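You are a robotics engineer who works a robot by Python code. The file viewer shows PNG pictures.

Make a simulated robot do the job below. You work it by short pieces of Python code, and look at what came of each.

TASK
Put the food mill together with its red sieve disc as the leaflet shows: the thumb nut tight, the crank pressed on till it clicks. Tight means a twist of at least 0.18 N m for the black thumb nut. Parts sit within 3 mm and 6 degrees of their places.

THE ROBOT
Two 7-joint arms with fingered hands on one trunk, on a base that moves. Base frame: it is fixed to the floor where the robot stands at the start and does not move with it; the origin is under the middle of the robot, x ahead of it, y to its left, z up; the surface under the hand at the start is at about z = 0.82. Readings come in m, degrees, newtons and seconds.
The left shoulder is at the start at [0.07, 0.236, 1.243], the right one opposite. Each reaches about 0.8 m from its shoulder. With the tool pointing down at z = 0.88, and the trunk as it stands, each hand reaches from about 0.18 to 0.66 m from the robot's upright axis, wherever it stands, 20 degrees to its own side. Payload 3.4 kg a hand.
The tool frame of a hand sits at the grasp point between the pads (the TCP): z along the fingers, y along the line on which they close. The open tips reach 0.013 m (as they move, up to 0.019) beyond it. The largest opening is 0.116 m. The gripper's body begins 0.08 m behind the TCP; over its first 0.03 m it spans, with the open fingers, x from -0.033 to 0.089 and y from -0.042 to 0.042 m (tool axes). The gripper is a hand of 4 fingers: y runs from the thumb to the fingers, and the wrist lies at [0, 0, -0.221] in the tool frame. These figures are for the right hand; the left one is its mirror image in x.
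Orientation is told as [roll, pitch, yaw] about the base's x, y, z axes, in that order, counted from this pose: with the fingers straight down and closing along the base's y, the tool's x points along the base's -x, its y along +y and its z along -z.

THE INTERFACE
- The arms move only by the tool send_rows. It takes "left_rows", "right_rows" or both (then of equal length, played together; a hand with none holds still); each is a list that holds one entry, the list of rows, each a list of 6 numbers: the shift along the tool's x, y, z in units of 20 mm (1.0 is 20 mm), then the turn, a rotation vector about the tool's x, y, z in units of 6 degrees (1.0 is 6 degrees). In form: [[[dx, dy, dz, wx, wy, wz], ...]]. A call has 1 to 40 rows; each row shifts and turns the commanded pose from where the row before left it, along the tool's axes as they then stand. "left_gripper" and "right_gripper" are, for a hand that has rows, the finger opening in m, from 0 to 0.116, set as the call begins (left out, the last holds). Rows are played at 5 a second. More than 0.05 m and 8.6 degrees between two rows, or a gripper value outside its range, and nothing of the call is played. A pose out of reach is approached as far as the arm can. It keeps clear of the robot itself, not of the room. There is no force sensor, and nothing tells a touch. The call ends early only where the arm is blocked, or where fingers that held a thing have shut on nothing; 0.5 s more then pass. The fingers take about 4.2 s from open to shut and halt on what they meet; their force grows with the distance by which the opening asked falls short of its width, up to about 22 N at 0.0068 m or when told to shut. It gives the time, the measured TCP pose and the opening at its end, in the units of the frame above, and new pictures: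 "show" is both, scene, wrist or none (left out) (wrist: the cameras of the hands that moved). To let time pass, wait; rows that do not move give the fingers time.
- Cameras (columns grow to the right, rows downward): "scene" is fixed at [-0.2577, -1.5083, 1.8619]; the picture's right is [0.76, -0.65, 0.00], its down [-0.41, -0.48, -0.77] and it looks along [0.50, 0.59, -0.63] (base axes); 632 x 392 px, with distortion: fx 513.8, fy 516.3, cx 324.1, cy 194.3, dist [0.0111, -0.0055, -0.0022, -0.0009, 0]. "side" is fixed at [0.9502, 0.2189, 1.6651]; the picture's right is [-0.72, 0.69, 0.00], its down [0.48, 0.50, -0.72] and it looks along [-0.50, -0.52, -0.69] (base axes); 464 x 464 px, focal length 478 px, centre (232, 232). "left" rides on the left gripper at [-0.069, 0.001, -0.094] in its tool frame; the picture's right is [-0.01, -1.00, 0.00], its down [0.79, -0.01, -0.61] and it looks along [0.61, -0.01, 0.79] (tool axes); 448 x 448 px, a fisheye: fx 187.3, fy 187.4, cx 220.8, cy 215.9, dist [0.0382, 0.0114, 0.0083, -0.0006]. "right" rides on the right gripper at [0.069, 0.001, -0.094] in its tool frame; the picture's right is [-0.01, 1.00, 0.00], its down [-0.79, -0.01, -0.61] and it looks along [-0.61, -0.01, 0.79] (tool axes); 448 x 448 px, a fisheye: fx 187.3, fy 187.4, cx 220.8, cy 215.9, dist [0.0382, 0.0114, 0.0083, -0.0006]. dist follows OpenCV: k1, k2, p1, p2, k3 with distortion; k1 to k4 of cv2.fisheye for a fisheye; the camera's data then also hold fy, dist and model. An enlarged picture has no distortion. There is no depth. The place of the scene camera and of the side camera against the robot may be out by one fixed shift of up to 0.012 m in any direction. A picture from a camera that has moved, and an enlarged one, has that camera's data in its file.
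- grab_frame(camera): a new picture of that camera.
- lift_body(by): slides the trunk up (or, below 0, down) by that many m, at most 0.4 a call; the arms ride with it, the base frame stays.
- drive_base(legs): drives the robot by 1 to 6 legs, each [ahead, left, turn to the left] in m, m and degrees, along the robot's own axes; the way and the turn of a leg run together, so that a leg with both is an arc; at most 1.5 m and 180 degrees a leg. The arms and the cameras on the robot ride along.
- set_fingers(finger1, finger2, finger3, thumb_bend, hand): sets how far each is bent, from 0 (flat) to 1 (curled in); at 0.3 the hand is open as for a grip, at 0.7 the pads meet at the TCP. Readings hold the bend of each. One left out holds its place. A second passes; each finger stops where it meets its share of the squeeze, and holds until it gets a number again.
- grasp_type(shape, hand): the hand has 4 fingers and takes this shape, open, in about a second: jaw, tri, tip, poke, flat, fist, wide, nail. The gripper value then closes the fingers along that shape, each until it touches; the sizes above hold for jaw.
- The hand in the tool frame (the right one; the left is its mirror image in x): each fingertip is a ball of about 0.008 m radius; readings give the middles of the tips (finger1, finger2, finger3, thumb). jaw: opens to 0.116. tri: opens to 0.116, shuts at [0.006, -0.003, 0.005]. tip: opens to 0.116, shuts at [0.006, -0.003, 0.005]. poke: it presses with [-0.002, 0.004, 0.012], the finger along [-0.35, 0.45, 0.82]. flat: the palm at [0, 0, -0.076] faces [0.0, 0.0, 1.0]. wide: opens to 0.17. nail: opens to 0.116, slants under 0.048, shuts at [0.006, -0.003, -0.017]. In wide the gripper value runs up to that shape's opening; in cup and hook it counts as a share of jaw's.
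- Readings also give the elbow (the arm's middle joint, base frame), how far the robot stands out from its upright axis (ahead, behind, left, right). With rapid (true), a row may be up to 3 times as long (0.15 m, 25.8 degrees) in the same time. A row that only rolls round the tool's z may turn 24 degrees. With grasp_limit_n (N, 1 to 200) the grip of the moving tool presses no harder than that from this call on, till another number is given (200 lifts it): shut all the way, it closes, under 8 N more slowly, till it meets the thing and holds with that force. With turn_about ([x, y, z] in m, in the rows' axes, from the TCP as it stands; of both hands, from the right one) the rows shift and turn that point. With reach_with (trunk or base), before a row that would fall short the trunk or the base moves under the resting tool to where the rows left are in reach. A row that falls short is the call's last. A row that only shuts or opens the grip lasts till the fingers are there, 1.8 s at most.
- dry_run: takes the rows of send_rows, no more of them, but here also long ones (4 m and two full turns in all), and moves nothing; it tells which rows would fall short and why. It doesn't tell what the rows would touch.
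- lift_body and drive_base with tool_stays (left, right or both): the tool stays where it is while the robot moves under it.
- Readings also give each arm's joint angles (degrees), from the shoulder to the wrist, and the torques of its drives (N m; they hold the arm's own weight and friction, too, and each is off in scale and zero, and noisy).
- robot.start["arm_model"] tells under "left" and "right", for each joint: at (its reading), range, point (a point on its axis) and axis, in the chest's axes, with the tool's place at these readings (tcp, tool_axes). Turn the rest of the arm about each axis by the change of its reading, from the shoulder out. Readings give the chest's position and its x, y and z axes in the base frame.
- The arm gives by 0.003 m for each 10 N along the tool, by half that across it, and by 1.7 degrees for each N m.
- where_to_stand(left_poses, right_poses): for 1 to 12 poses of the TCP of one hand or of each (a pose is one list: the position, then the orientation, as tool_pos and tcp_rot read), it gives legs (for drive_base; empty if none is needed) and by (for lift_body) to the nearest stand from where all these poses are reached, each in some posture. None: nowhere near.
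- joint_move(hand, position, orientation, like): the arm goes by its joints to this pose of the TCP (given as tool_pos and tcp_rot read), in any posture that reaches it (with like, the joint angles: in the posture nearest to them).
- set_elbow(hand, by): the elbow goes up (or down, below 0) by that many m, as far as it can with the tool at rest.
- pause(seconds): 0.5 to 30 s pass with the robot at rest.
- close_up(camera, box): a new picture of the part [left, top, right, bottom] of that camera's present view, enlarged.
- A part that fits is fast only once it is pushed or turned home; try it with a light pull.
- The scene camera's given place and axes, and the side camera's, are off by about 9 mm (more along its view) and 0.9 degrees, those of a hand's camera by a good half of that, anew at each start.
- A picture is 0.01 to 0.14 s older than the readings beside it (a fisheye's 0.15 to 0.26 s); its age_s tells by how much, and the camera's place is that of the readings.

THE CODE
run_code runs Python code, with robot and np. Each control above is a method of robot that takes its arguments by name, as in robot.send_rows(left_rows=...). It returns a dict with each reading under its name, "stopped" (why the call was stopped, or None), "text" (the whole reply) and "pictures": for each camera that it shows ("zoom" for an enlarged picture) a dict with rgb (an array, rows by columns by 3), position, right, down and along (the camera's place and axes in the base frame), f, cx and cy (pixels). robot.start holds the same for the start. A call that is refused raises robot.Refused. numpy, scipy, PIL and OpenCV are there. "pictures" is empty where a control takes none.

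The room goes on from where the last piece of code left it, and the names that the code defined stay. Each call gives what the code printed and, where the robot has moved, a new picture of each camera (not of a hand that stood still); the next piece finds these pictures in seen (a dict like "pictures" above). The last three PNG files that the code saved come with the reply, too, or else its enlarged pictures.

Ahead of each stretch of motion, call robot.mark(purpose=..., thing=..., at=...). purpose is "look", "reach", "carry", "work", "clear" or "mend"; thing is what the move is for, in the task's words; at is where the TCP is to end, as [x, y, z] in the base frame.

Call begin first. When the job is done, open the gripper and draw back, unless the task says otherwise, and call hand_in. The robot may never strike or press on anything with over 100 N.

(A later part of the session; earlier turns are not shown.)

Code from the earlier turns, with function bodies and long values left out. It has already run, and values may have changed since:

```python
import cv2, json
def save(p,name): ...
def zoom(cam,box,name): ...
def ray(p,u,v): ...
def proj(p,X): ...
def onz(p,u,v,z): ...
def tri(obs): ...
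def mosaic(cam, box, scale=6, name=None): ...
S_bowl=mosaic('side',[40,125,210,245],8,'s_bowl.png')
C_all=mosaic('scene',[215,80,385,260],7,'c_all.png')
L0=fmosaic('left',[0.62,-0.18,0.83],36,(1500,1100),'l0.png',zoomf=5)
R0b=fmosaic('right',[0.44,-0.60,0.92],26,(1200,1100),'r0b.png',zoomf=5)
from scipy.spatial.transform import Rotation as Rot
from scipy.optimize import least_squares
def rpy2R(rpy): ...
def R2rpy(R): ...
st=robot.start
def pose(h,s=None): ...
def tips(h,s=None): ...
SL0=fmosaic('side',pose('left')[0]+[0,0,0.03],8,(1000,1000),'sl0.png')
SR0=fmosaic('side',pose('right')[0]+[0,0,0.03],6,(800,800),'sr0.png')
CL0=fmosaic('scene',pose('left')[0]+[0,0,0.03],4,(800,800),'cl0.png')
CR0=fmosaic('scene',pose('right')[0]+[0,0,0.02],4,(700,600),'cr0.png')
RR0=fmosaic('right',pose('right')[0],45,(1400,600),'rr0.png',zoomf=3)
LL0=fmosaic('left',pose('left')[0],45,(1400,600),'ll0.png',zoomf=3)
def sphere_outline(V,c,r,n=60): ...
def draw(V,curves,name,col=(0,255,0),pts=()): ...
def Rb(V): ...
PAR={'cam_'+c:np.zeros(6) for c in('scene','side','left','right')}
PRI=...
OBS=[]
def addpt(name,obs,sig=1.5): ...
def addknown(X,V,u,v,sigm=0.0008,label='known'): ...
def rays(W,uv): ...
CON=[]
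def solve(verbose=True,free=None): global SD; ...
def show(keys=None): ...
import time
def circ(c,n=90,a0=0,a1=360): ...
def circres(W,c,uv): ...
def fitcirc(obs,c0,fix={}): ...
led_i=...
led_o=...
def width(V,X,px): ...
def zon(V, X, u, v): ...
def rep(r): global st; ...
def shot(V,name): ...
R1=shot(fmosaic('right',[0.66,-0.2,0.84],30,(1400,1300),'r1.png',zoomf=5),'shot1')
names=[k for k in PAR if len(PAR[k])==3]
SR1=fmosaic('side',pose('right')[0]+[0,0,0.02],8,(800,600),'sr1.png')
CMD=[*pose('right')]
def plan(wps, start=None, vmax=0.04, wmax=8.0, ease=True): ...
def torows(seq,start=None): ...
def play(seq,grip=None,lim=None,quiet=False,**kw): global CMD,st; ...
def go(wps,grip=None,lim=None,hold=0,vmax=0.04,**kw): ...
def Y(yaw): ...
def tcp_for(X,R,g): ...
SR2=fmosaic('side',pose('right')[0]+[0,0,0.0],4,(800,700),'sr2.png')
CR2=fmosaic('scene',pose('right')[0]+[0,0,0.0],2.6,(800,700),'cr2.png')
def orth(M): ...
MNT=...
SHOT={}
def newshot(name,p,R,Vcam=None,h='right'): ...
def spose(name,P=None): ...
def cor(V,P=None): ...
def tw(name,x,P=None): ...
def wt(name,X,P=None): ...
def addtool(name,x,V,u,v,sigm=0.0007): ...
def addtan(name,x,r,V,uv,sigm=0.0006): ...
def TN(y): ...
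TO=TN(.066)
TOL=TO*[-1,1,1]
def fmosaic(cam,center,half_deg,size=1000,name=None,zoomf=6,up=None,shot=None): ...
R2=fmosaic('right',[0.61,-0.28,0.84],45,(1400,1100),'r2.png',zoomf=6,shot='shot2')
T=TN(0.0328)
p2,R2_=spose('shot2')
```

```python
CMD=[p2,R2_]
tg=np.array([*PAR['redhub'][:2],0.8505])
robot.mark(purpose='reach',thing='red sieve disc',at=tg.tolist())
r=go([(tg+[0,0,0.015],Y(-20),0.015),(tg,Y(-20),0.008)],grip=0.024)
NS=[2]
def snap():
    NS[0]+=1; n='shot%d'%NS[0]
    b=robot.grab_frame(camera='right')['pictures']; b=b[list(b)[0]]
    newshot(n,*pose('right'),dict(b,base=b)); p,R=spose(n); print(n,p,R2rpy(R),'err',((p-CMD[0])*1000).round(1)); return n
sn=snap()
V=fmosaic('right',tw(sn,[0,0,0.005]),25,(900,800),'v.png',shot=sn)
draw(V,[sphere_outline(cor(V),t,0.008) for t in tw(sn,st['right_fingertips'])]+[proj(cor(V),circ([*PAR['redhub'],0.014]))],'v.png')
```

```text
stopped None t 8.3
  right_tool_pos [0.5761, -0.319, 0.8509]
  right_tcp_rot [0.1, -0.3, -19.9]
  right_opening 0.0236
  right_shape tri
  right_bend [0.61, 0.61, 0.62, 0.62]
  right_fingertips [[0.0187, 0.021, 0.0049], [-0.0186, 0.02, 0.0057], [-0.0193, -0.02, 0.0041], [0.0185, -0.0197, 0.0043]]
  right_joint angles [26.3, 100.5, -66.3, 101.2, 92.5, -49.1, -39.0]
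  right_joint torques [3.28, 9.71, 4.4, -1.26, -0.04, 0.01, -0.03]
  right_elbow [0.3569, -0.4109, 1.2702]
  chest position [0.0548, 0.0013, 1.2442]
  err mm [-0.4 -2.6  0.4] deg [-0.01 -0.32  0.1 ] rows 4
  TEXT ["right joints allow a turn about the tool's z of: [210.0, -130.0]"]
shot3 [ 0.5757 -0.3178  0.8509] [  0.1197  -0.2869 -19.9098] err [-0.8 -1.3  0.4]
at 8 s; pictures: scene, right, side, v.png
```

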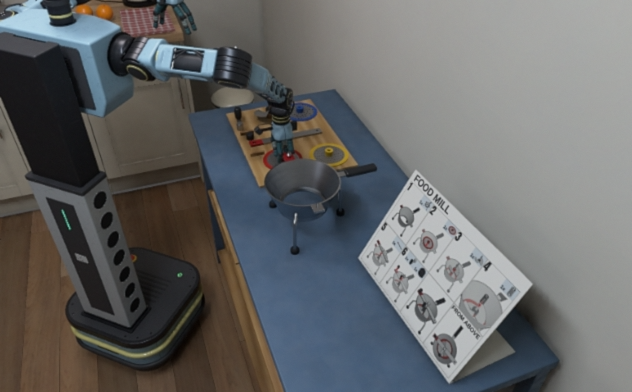

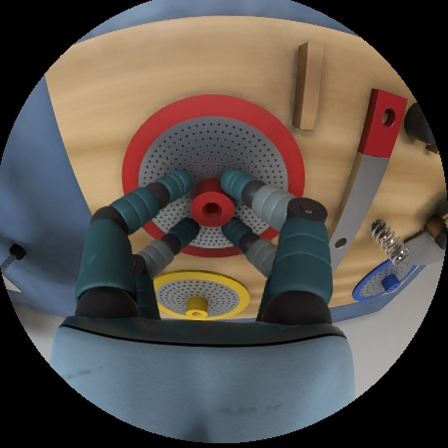

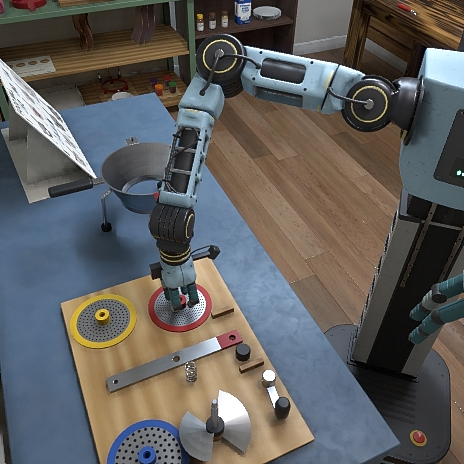

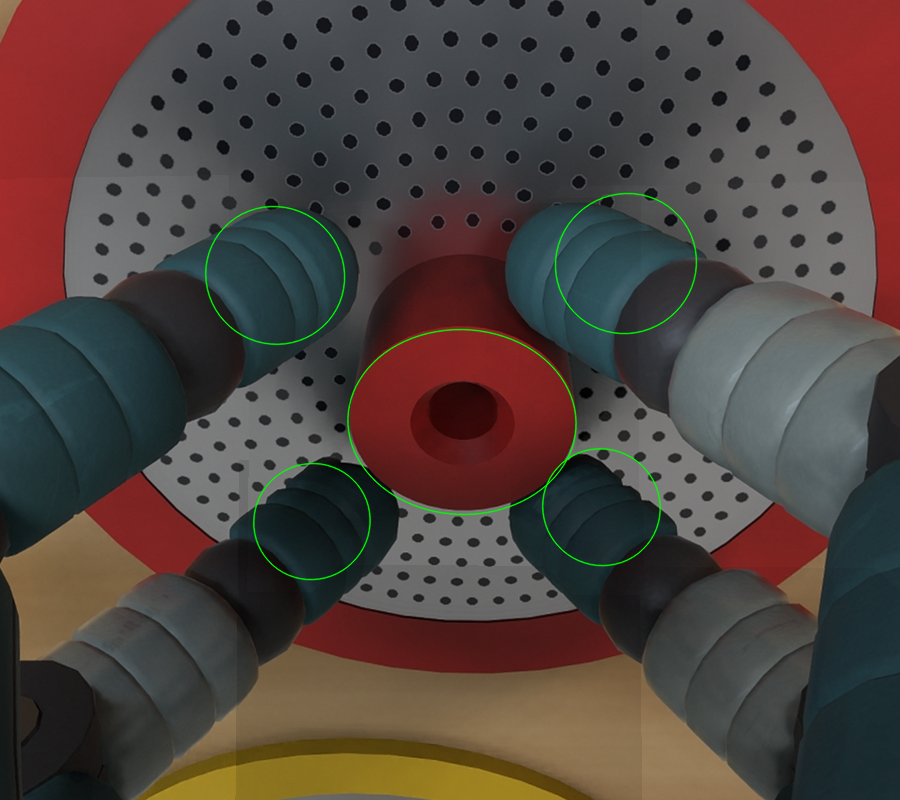

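```python
V=fmosaic('right',tw(sn,[0,0,0.005]),25,(900,800),'v.png',shot=sn)
draw(V,[sphere_outline(cor(V),t,0.008) for t in tw(sn,st['right_fingertips'])]+[proj(cor(V),circ([*PAR['redhub'],0.014]))],'v.png')
print(robot.dry_run(right_rows=[[[0,0,0,0,0,0]]]))
print(V['position'],seen['right']['position'])
```

```text
{'stopped': None, 'text': 'every row is in reach\nright fingertips at the last pose, as now bent (base frame): [[0.565, -0.291, 0.847], [0.601, -0.304, 0.847], [0.587, -0.343, 0.848], [0.551, -0.33, 0.847]]', 'every row is in reach': '', 'right fingertips at the last pose, as now bent (base frame)': [[0.565, -0.291, 0.847], [0.601, -0.304, 0.847], [0.587, -0.343, 0.848], [0.551, -0.33, 0.847]], 'pictures': {}}
[ 0.5101 -0.2924  0.9447] [ 0.5101 -0.2924  0.9447]
at 8 s; pictures: scene, side, v.png
```

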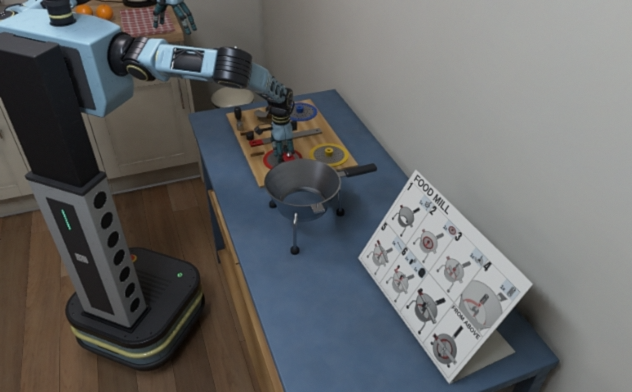

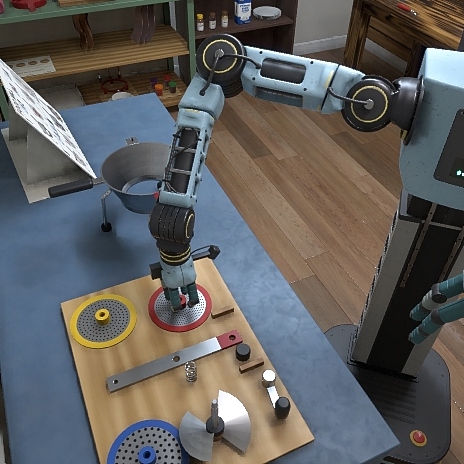

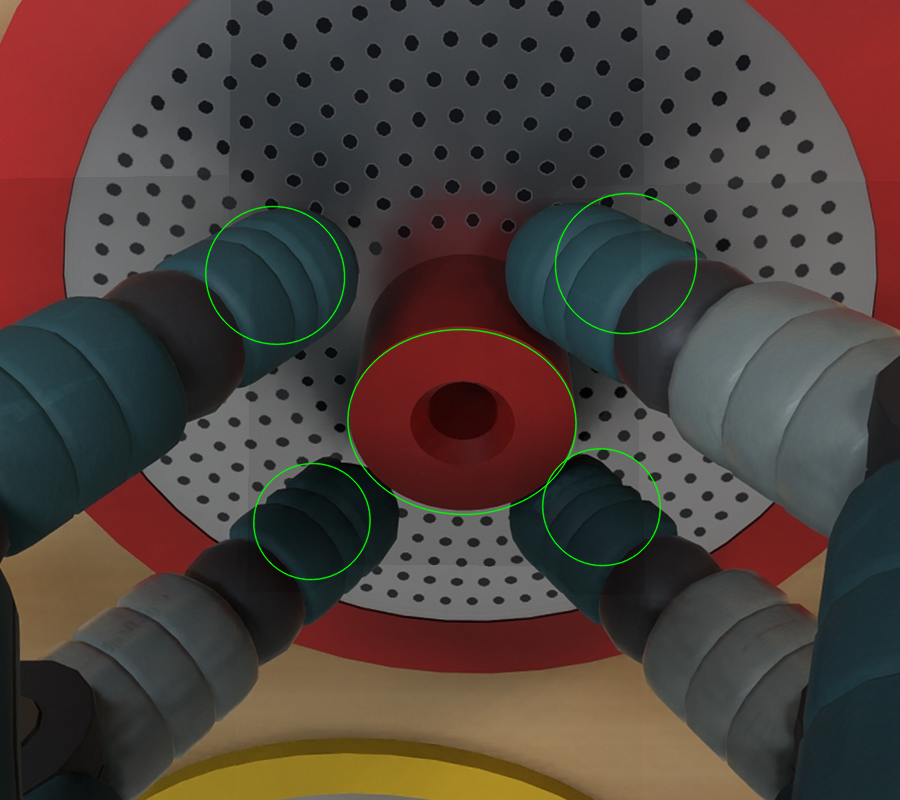

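```python
for cam,hd,n in(('side',3,'a.png'),('scene',2,'b.png')):
    V=fmosaic(cam,tw(sn,[0,0,0]),hd,(700,600),n)
    draw(V,[sphere_outline(cor(V),t,0.008) for t in tw(sn,st['right_fingertips'])]+[proj(cor(V),circ([*PAR['redhub'],0.014]))],n)
```

```text
at 8 s; pictures: a.png, b.png
```

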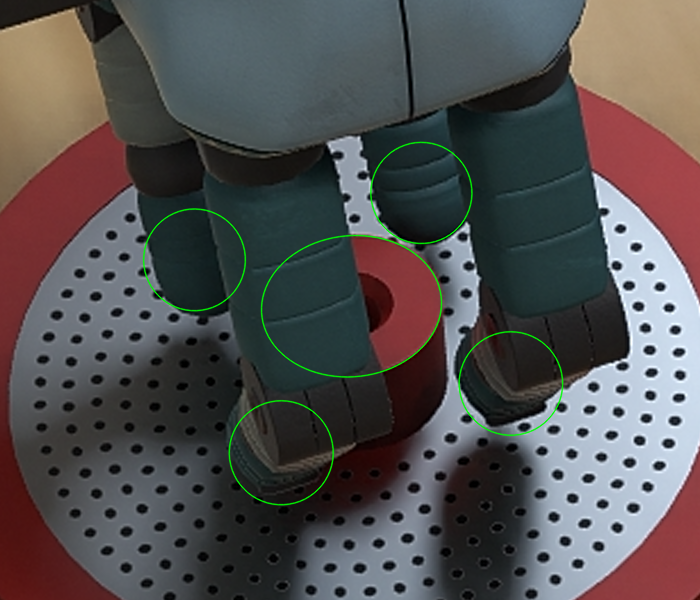

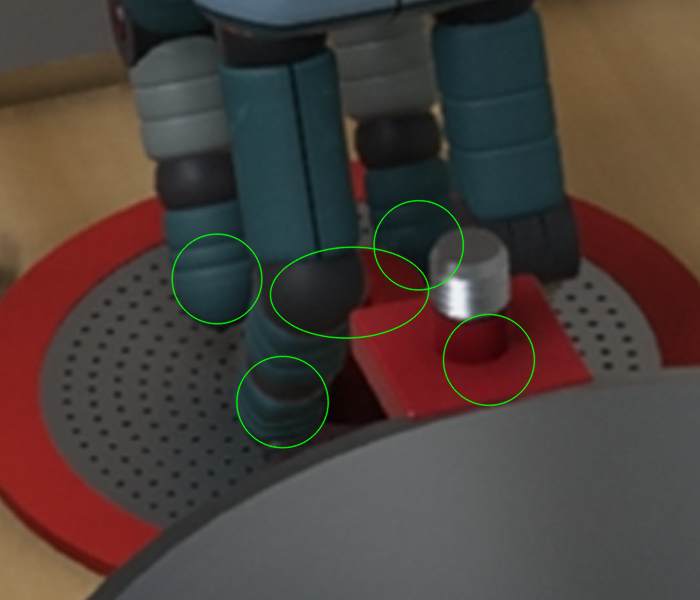

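```python
def hold(n=1): return [tuple(CMD)]*n
r=play(hold(3),grip=0.0,lim=10)
sn=snap()
V=fmosaic('right',tw(sn,[0,0,0.005]),25,(900,800),'v.png',shot=sn)
draw(V,[sphere_outline(cor(V),t,0.008) for t in tw(sn,st['right_fingertips'])]+[proj(cor(V),circ([*PAR['redhub'],0.014]))],'v.png')
```

```text
stopped None t 10.4
  right_tool_pos [0.5765, -0.3187, 0.8508]
  right_tcp_rot [0.1, -0.3, -19.8]
  right_opening 0.0002
  right_shape tri
  right_bend [0.71, 0.73, 0.72, 0.7]
  right_fingertips [[0.0193, 0.0058, 0.0034], [-0.019, 0.0036, 0.0021], [-0.0185, -0.0027, 0.0024], [0.0214, -0.0008, 0.0031]]
  right_joint angles [26.3, 100.4, -66.3, 101.1, 92.4, -49.1, -38.9]
  right_joint torques [3.5, 9.93, 4.4, -1.11, 0.05, -0.06, -0.1]
  right_elbow [0.3593, -0.4121, 1.2676]
  chest position [0.0548, 0.0013, 1.2443]
  err mm [-0.  -2.3  0.3] deg [-0.01 -0.32  0.2 ] rows 3
  TEXT ["right joints allow a turn about the tool's z of: [210.0, -130.0]"]
shot4 [ 0.5761 -0.3174  0.8508] [  0.1294  -0.3066 -19.8568] err [-0.5 -1.   0.3]
at 10 s; pictures: scene, right, side, v.png
```

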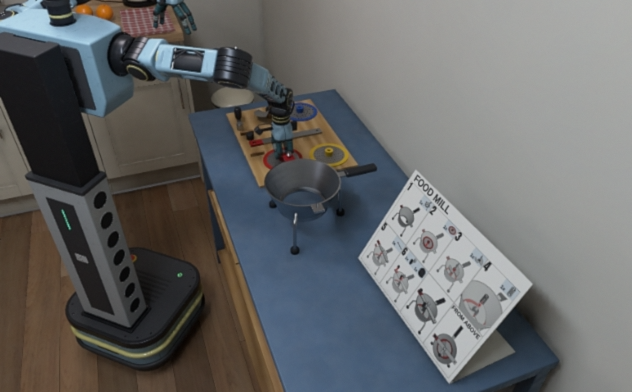

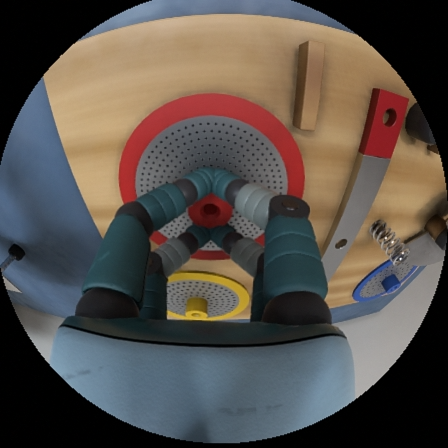

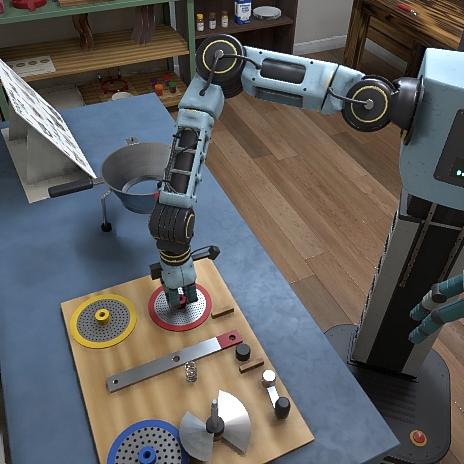

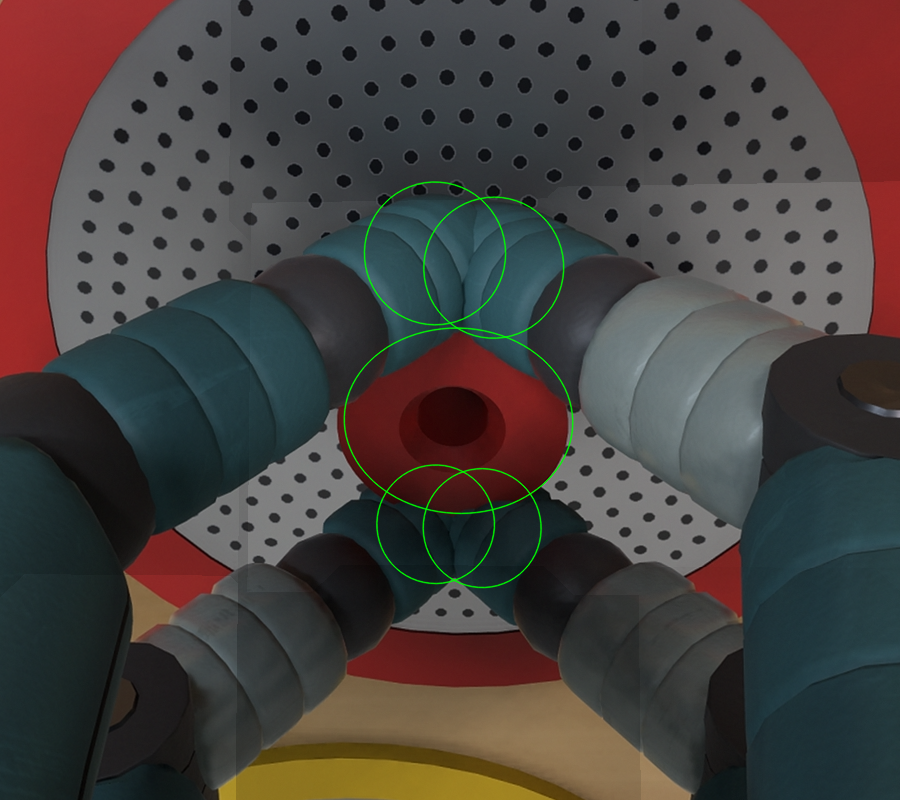

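```python
BC=np.array([0.4378,-0.6017])
robot.mark(purpose='carry',thing='red sieve disc',at=[BC[0],BC[1],0.915])
p=CMD[0]
r=go([(p+[0,0,0.008],Y(-20),0.008),(p+[0,0,0.04],Y(-20),0.016)])
sn=snap()
V=fmosaic('right',tw(sn,[0,0,0.015]),33,(900,800),'v.png',shot=sn)
A=fmosaic('side',tw(sn,[0,0,0.01]),5,(800,700),'a.png')
```

```text
stopped None t 11.4
  right_tool_pos [0.5757, -0.3159, 0.891]
  right_tcp_rot [0.1, -0.4, -19.8]
  right_opening 0.0002
  right_shape tri
  right_bend [0.71, 0.73, 0.72, 0.7]
  right_fingertips [[0.0193, 0.0058, 0.0034], [-0.019, 0.0036, 0.0021], [-0.0185, -0.0027, 0.0024], [0.0214, -0.0008, 0.0031]]
  right_joint angles [28.3, 106.0, -64.0, 105.6, 95.6, -52.8, -39.6]
  right_joint torques [3.82, 10.04, 4.58, -1.57, 0.07, -0.08, -0.12]
  right_elbow [0.3466, -0.4162, 1.2945]
  chest position [0.0545, 0.0014, 1.2443]
  err mm [-0.8  0.5  0.5] deg [-0.04 -0.41  0.2 ] rows 3
  TEXT ["right joints allow a turn about the tool's z of: [210.0, -130.0]"]
shot5 [ 0.5752 -0.3162  0.8913] [  0.1003  -0.435  -19.8305] err [-1.3  0.3  0.8]
at 11 s; pictures: scene, right, side, v.png, a.png
```

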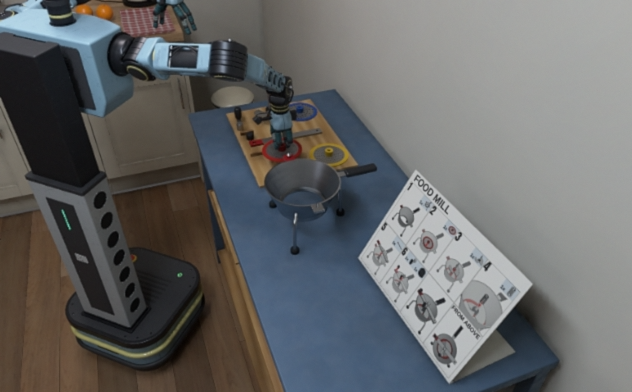

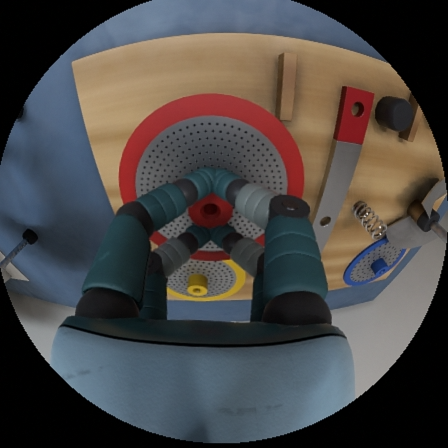

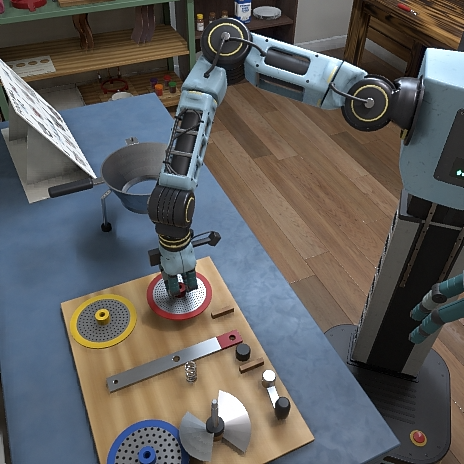

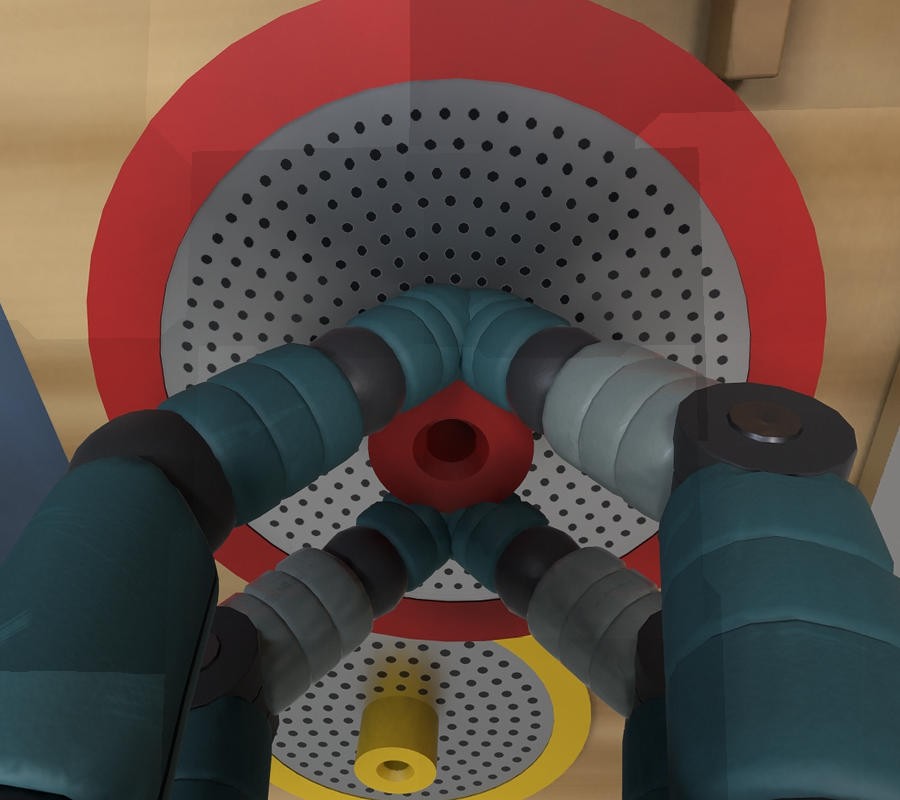

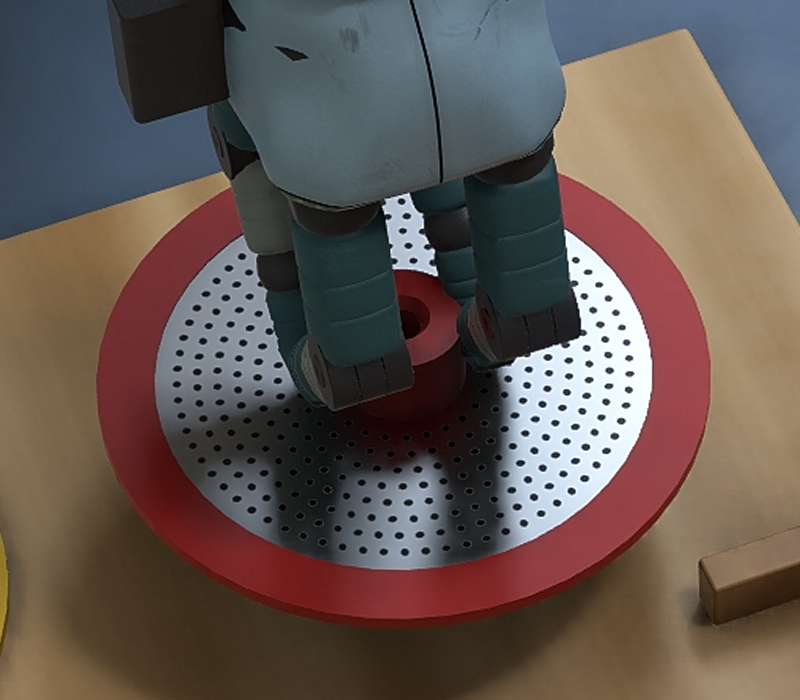

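```python
def arc(pts,R1,vmax=0.035,rad=0.05,wmax=8.0,rspan=(0.0,1.0),vend=0.35):
    # polyline with rounded corners, eased speed; orientation blends to R1 over rspan of the way
    P=[CMD[0]]+[np.array(q,float) for q in pts]; path=[P[0]]
    for a,b,c in zip(P,P[1:],P[2:]):
        l1,l2=np.linalg.norm(a-b),np.linalg.norm(c-b); r1=min(rad,l1*0.5); r2=min(rad,l2*0.5)
        s,e=b+(a-b)/l1*r1,b+(c-b)/l2*r2
        for t in np.linspace(0,1,12): path.append((1-t)**2*s+2*t*(1-t)*b+t*t*e)
    path.append(P[-1]); path=np.array(path)
    L=np.r_[0,np.cumsum(np.linalg.norm(np.diff(path,axis=0),axis=1))]
    rv=Rot.from_matrix(CMD[1].T@R1).as_rotvec()
    for n in range(1,41):
        t=np.arange(0,n+1)/n; s=t-(1-vend)*np.sin(2*np.pi*t)/(2*np.pi)
        w=np.clip((t-rspan[0])/(rspan[1]-rspan[0]),0,1)
        if np.diff(s).max()*L[-1]<=vmax and np.diff(w).max()*np.degrees(np.linalg.norm(rv))<=wmax: break
    return [(np.array([np.interp(si*L[-1],L,path[:,k]) for k in range(3)]),CMD[1]@Rot.from_rotvec(rv*wi).as_matrix()) for si,wi in zip(s[1:],w[1:])]
p=CMD[0]
seq=arc([[p[0],p[1],1.05],[*BC,1.05],[*BC,1.0]],Y(-30),rad=0.05)
for q,_ in seq: print(q.round(3),round(np.linalg.norm(q[:2]-PAR['stud'][:2]),3),round(np.linalg.norm(q[:2]-BC),3))
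print(robot.dry_run(right_rows=[torows(seq)])['text'])
r=play(seq)
sn=snap()
R6=fmosaic('right',[*BC,0.97],52,(1400,1200),'v.png',shot=sn)
A6=fmosaic('side',[*BC,0.97],6.5,(1100,800),'a.png')
B6=fmosaic('scene',[*BC,0.97],5,(1000,800),'b.png')
```

```text
[ 0.577 -0.316  0.898] 0.199 0.317
[ 0.577 -0.316  0.906] 0.199 0.317
[ 0.577 -0.316  0.916] 0.199 0.317
[ 0.577 -0.316  0.929] 0.199 0.317
[ 0.577 -0.316  0.944] 0.199 0.317
[ 0.577 -0.316  0.963] 0.199 0.317
[ 0.577 -0.316  0.985] 0.199 0.317
[ 0.576 -0.317  1.011] 0.198 0.316
[ 0.571 -0.327  1.037] 0.187 0.305
[ 0.559 -0.352  1.049] 0.159 0.277
[ 0.545 -0.382  1.05 ] 0.127 0.244
[ 0.53  -0.413  1.05 ] 0.093 0.21
[ 0.515 -0.443  1.05 ] 0.06 0.176
[ 0.501 -0.473  1.05 ] 0.029 0.143
[ 0.487 -0.501  1.05 ] 0.016 0.112
[ 0.474 -0.527  1.05 ] 0.038 0.083
[ 0.463 -0.55   1.05 ] 0.062 0.058
[ 0.453 -0.57   1.049] 0.084 0.035
[ 0.445 -0.586  1.046] 0.103 0.017
[ 0.44  -0.598  1.037] 0.115 0.004
[ 0.438 -0.602  1.026] 0.119 0.0
[ 0.438 -0.602  1.016] 0.119 0.0
[ 0.438 -0.602  1.007] 0.119 0.0
[ 0.438 -0.602  1.   ] 0.119 0.0
every row is in reach
right fingertips at the last pose, as now bent (base frame): [[0.423, -0.588, 0.996], [0.454, -0.609, 0.997], [0.451, -0.615, 0.997], [0.419, -0.593, 0.997]]
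stopped None t 17.0
  right_tool_pos [0.439, -0.6033, 0.9985]
  right_tcp_rot [0.4, -0.4, -29.8]
  right_opening 0.0002
  right_shape tri
  right_bend [0.7, 0.73, 0.72, 0.7]
  right_fingertips [[0.0194, 0.0065, 0.0054], [-0.019, 0.0029, 0.0019], [-0.0188, -0.0033, 0.0039], [0.0198, 0.0003, 0.0038]]
  right_joint angles [59.7, 133.7, -95.5, 80.4, 117.1, -67.2, -91.1]
  right_joint torques [-3.71, 7.32, 4.49, -2.76, 0.02, 0.03, -0.11]
  right_elbow [0.2008, -0.4308, 1.3251]
  chest position [0.053, -0.0005, 1.2436]
  err mm [ 1.2 -1.6 -1.5] deg [ 0.15 -0.55  0.2 ] rows 24
  TEXT ["right joints allow a turn about the tool's z of: [280.0, -80.0]"]
shot6 [ 0.4386 -0.6036  0.999 ] [  0.3515  -0.286  -29.8672] err [ 0.8 -1.9 -1. ]
at 17 s; pictures: scene, right, side, v.png, a.png, b.png
```

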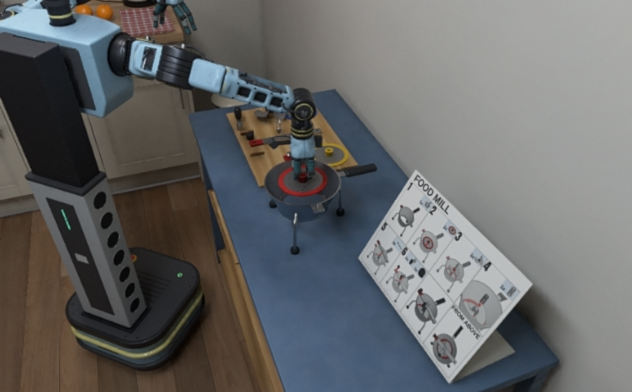

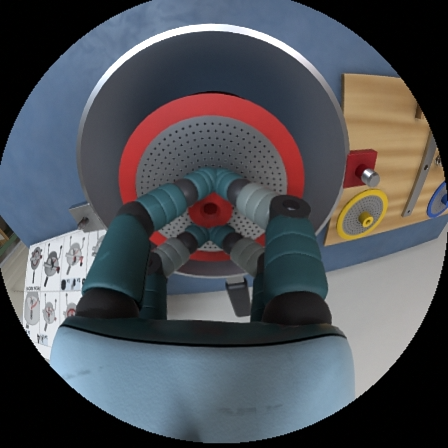

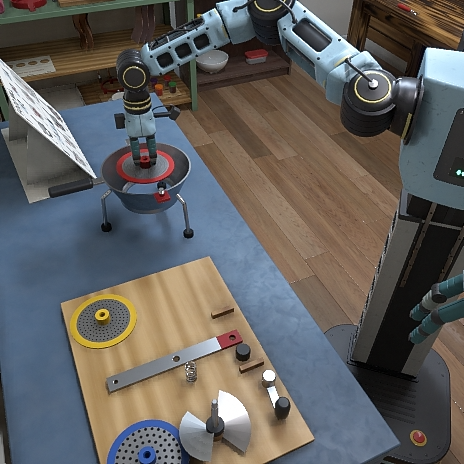

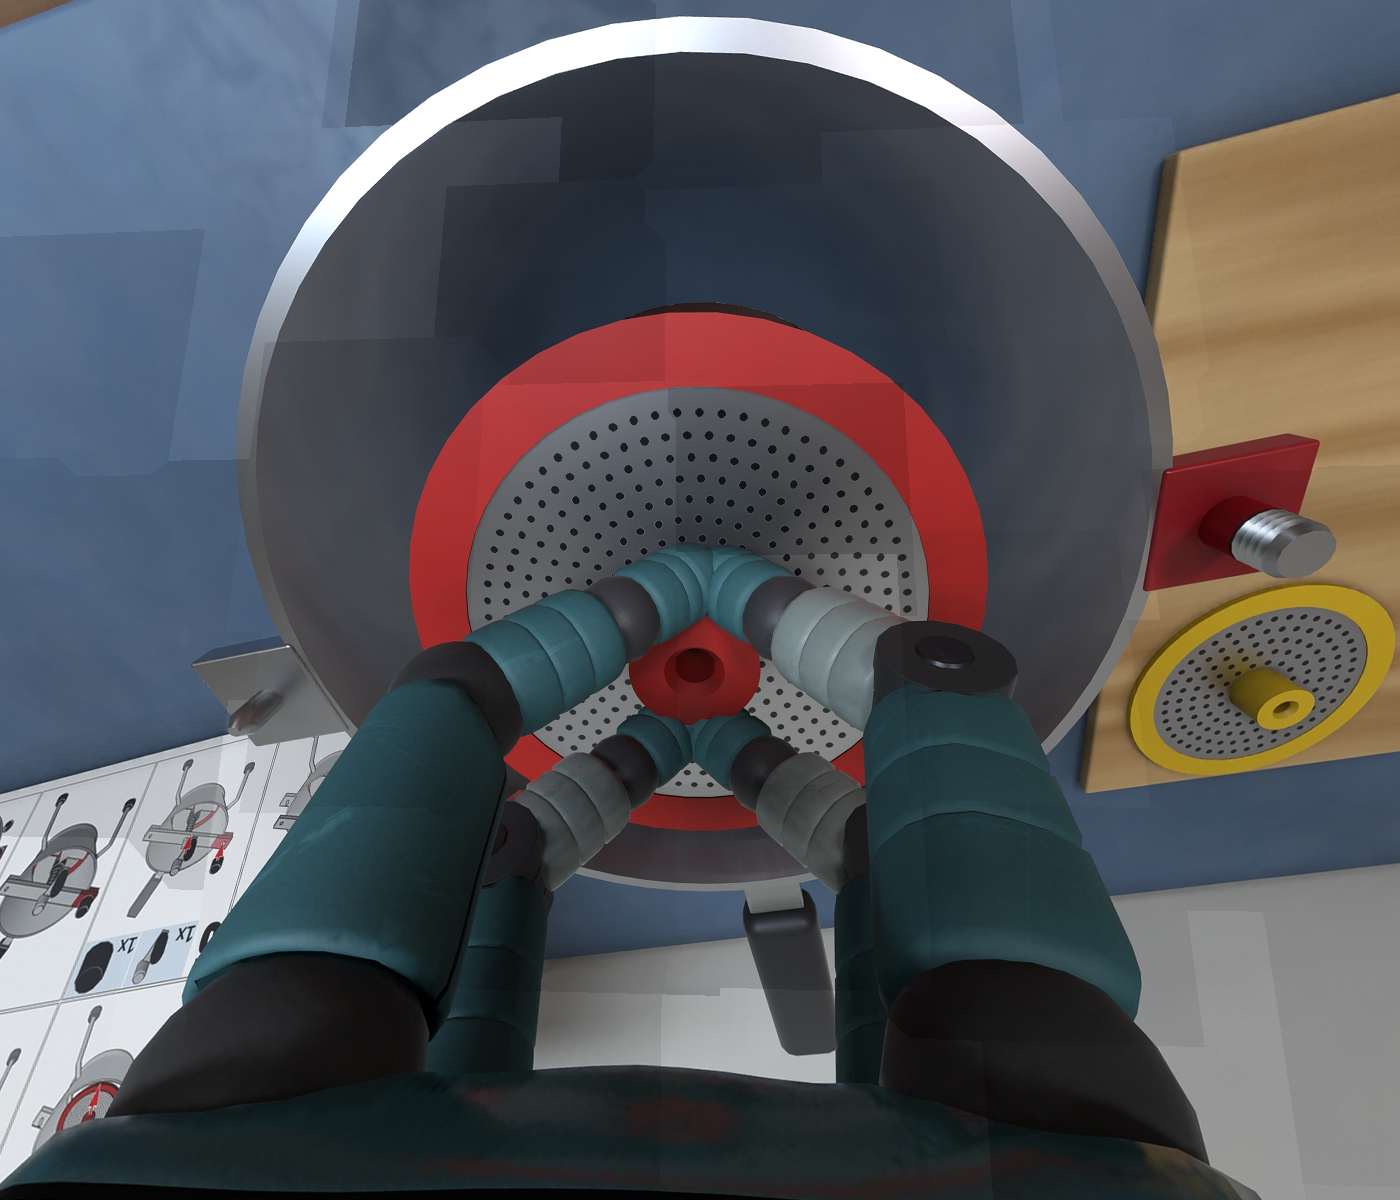

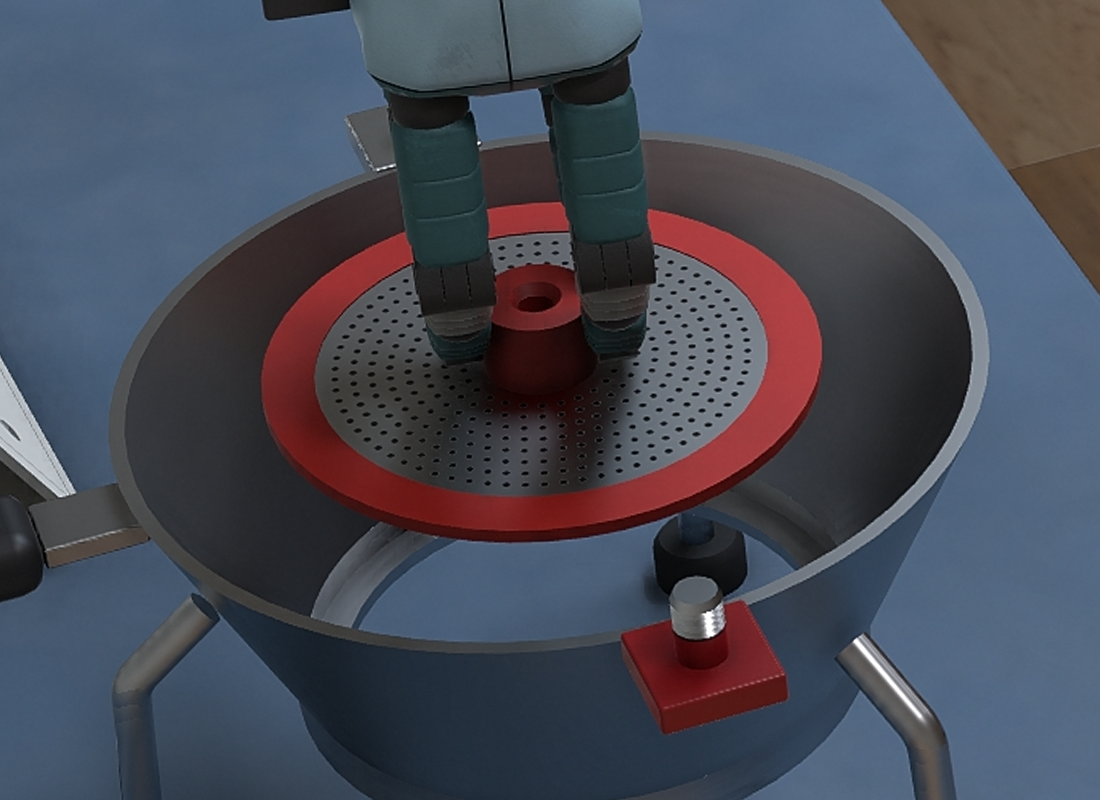

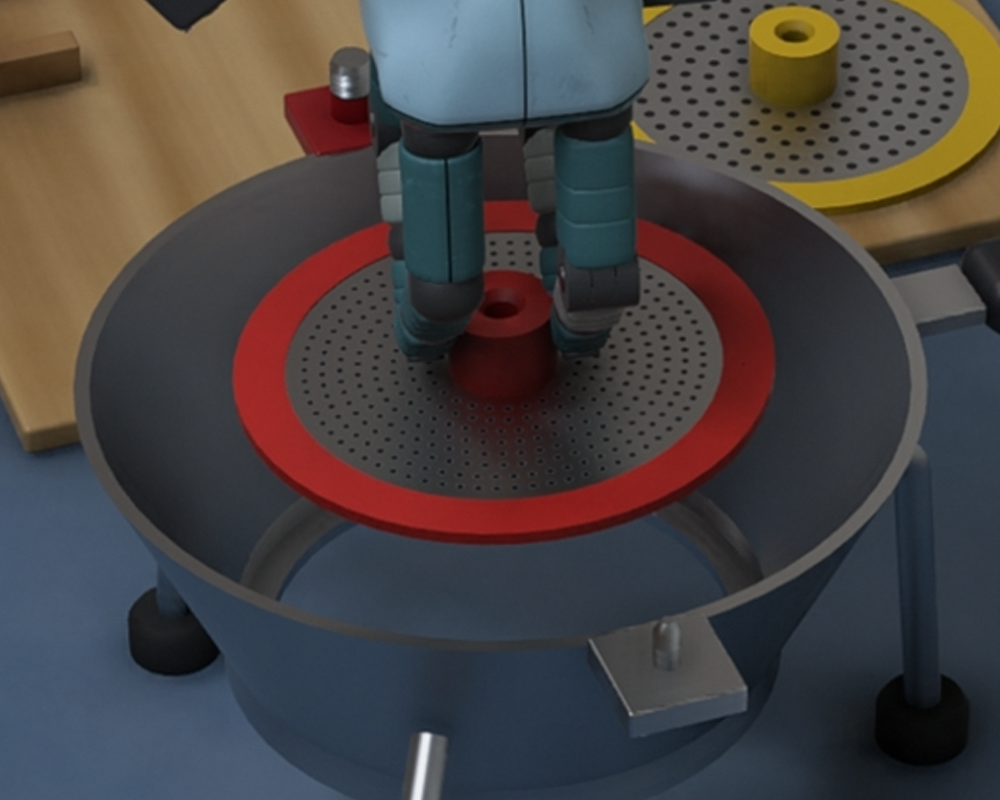

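```python
from scipy.ndimage import map_coordinates, gaussian_filter
def circ3(c,n_,r,ang):
    n_=np.array(n_,float); n_/=np.linalg.norm(n_); a=np.cross([0,1,0],n_); a/=np.linalg.norm(a); b=np.cross(n_,a)
    ang=np.array(ang,float); return np.array(c)+r*(np.cos(ang)[:,None]*a+np.sin(ang)[:,None]*b)
ANG=np.linspace(0,2*np.pi,181)
def c3res(W,c,n_,r,uv):
    uv=np.array(uv,float); q=proj(W,circ3(c,n_,r,ANG)); i=np.argmin(((uv[:,None]-q[None])**2).sum(2),1); a=ANG[i]
    for _ in range(2):
        q=proj(W,circ3(c,n_,r,a)); t=(proj(W,circ3(c,n_,r,a+1e-4))-q)/1e-4; d=uv-q
        a=a+np.clip((d*t).sum(1)/(t*t).sum(1),-.03,.03)
    t/=np.linalg.norm(t,axis=1)[:,None]; return d[:,0]*t[:,1]-d[:,1]*t[:,0]
def edges(V,c,n_,r,degs,k=5,thr=6):
    W=cor(V); a=np.radians(degs); q=proj(W,circ3(c,n_,r,a)); t=proj(W,circ3(c,n_,r,a+1e-3))-q; t/=np.linalg.norm(t,axis=1)[:,None]; nn=np.stack([t[:,1],-t[:,0]],1)
    if '_g' not in V: V['_g']=[gaussian_filter(V['rgb'][...,i].astype(float),0.9) for i in range(3)]
    s=np.arange(-k,k+.01,0.25); out=[]
    for qi,ni in zip(q,nn):
        pts=qi+s[:,None]*ni
        if pts.min()<2 or pts[:,0].max()>V['rgb'].shape[1]-3 or pts[:,1].max()>V['rgb'].shape[0]-3: continue
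        v=np.stack([map_coordinates(g,[pts[:,1],pts[:,0]],order=1) for g in V['_g']],1)
        gr=np.linalg.norm(v[4:]-v[:-4],axis=1); j=gr.argmax()
        if gr[j]>thr and 0<j<len(gr)-1: out.append(pts[j+2])
    return np.array(out).reshape(-1,2)
Z=np.array([0,0,1.])
PAR['bowl']=np.array([0.4377,-0.6017,0.9783,0.104,0.108])
for V in(S_bowl,C_all,R0b,R6):
    for idx in(3,4):
        if V is R6: uv={3:[(700,52),(257,450),(1151,440),(400,163),(1000,160),(700,882)],4:[(700,16),(237,440),(1172,440),(400,127),(1000,122),(700,890)]}[idx]
        else:
            uv=edges(V,PAR['bowl'][:3],Z,PAR['bowl'][idx],np.arange(0,360,10),k=4)
            uv=uv[np.abs(c3res(cor(V),PAR['bowl'][:3],Z,PAR['bowl'][idx],uv))<3]
        if V is R6:
            c,_=fitcirc([(R6,uv)],[*PAR['bowl'][:3],PAR['bowl'][idx]],{3:PAR['bowl'][idx]}); print(c,_)
            uv=edges(V,c[:3],Z,c[3],np.r_[np.arange(85,240,8),np.arange(-50,-25,8)],k=7)
        OBS.append((V,(lambda P,W,uv=uv,idx=idx:c3res(W,P['bowl'][:3],Z,P['bowl'][idx],uv)/2.0),'rim%d'%idx))
for k,uv,s in[('stud',(1305,552),1.5),('yelhub',(1286,709.5),1.5),('pin',(234,726),3),('tab1',(1319,441),2.5),('tab3',(193,665),2.5),('bd1',(1179,156),3),('bd2',(1086,792),3)]: addpt(k,[(R6,*uv)],s)
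CON.append(lambda P:np.r_[((P['stud']+P['pin'])[:2]/2-P['bowl'][:2])/0.0002,(P['tab1'][2]-P['bowl'][2])/0.0004])
t0=time.time(); solve(); show(['cam_right','cam_side','cam_scene','bowl','stud','pin','shot6']); print(time.time()-t0)
def nrm(t): return np.array([t[0],t[1],1.])/np.linalg.norm([t[0],t[1],1.])
ob=[(R6,[(700,312),(409,575),(988,575),(690,831)],[(700,387),(467,592),(929,592),(690,797)]),(A6,[(261,385),(823,348),(535,203)],[(315,376),(768,350),(535,232),(535,496)]),(B6,[(233,375),(775,358),(505,200)],[(286,370),(723,358),(505,231),(505,498)])]
def f(x): return np.concatenate([np.r_[c3res(cor(V),x[:3],nrm(x[3:5]),x[5],a),c3res(cor(V),x[:3],nrm(x[3:5]),x[6],b)] for V,a,b in ob])
s=least_squares(f,[*BC,0.982,0,0,0.0686,0.055],x_scale=0.001,loss='soft_l1'); print(s.x,s.fun.round(1)); DISC=s.x
print('disc in tool',wt(sn,DISC[:3]), 'tcp',spose(sn)[0], 'cmd',CMD[0])
print('ledge inner',fitcirc(led_i,[.437,-.6,.91,.05])); print('seat top',fitcirc(led_o,[.437,-.6,.92,.06]))
```

```text
[ 0.4385 -0.6023  0.9777  0.104 ] 0.7586302379616586
[ 0.4388 -0.6025  0.9779  0.108 ] 2.0745983893979156
big stud scene [-0.4 -5.7]
cost 57.184777261106404 645
cam_right [ 5.6  1.7 -2.2  4.7 11.2  5.8] [0.3 0.2 0.3 1.2 1.3 1.2]
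cam_side [ 1.4 -2.5  6.7  3.6 10.8 -9.7] [1.1 0.9 1.1 1.  1.1 1. ]
cam_scene [ -9.3  -5.2  -5.   -2.8  10.7 -16.5] [1.7 1.4 2.1 0.9 1.1 1.2]
bowl [ 438.  -602.2  978.3  103.9  108. ] [0.4 0.4 0.4 0.1 0.1]
stud [ 477.1 -488.4  996.5] [0.4 0.4 0.4]
pin [ 398.6 -715.9  990.9] [0.6 0.6 0.7]
shot6 [-0.6 -0.1  0.6  0.1  3.2 -1.1] [0.3 0.3 0.3 1.2 1.2 1.1]
9.287235498428345
[ 0.4387 -0.6029  0.9824 -0.0301  0.0248  0.0685  0.0552] [ 0.8 -0.   0.1 -0.4 -0.1  0.2 -0.   0.6  0.8 -1.8  0.1  0.4 -1.6 -0.2  0.2  0.2 -0.6 -0.4  0.6 -1.5  0.4  0.2]
disc in tool [0.     0.0005 0.0167] tcp [ 0.4384 -0.6034  0.9991] cmd [ 0.4378 -0.6017  1.    ]
ledge inner (array([ 0.4381, -0.6023,  0.8943,  0.061 ]), np.float64(2.247291797622328))
seat top (array([ 0.4384, -0.6025,  0.903 ,  0.0687]), np.float64(1.2163490669528358))
at 17 s; pictures: none, as the robot has not moved
```

```python
BC=PAR['bowl'][:2].copy()
def align(a,b):
    v=np.cross(a,b); return Rot.from_rotvec(v/max(np.linalg.norm(v),1e-12)*np.arctan2(np.linalg.norm(v),np.dot(a,b))).as_matrix()
def moved(X,X1,M=np.eye(3)):
    # commanded pose that takes the held point X to X1 while turning by M
    return np.array(X1)+M@(CMD[0]-np.array(X)),M@CMD[1]
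q,Q=moved(DISC[:3],[*BC,0.914],align(nrm(DISC[3:5]),Z))
dtool=wt(sn,DISC[:3]); ntool=spose(sn)[1].T@nrm(DISC[3:5])
r=play(arc([q],Q,vmax=0.022))
sn=snap()
R7=fmosaic('right',[*BC,0.914],40,(1000,900),'v.png',shot=sn)
c=tw(sn,dtool); n_=spose(sn)[1]@ntool; print(c,n_)
A7=fmosaic('side',[*BC,0.93],5,(900,600),'a.png')
B7=fmosaic('scene',[*BC,0.93],4,(900,600),'b.png')
for V,n in((R7,'v.png'),(A7,'a.png'),(B7,'b.png')):
    draw(V,[proj(cor(V),circ3(c,n_,0.0552,ANG)),proj(cor(V),circ3([*BC,0.903],Z,0.0688,ANG))],n)
```

```text
stopped None t 18.5
  right_tool_pos [0.4367, -0.6025, 0.9322]
  right_tcp_rot [0.4, 1.9, -29.7]
  right_opening 0.0002
  right_shape tri
  right_bend [0.7, 0.73, 0.72, 0.7]
  right_fingertips [[0.0194, 0.0065, 0.0054], [-0.019, 0.0029, 0.0019], [-0.0188, -0.0033, 0.0039], [0.0198, 0.0003, 0.0038]]
  right_joint angles [63.5, 126.2, -106.5, 75.4, 118.6, -60.9, -92.6]
  right_joint torques [-3.36, 6.72, 4.03, -3.05, 0.08, -0.13, -0.1]
  right_elbow [0.2275, -0.4438, 1.3006]
  chest position [0.053, -0.0006, 1.2441]
  err mm [-0.9 -1.1  0.5] deg [-0.12 -0.28  0.29] rows 5
  TEXT ["right joints allow a turn about the tool's z of: [280.0, -80.0]"]
shot7 [ 0.4369 -0.6027  0.9321] [  0.4314   1.8913 -29.7512] err [-0.7 -1.3  0.5]
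[ 0.4367 -0.6019  0.9154] [0.0011 0.0044 1.    ]
at 19 s; pictures: scene, right, side, v.png, a.png, b.png
```

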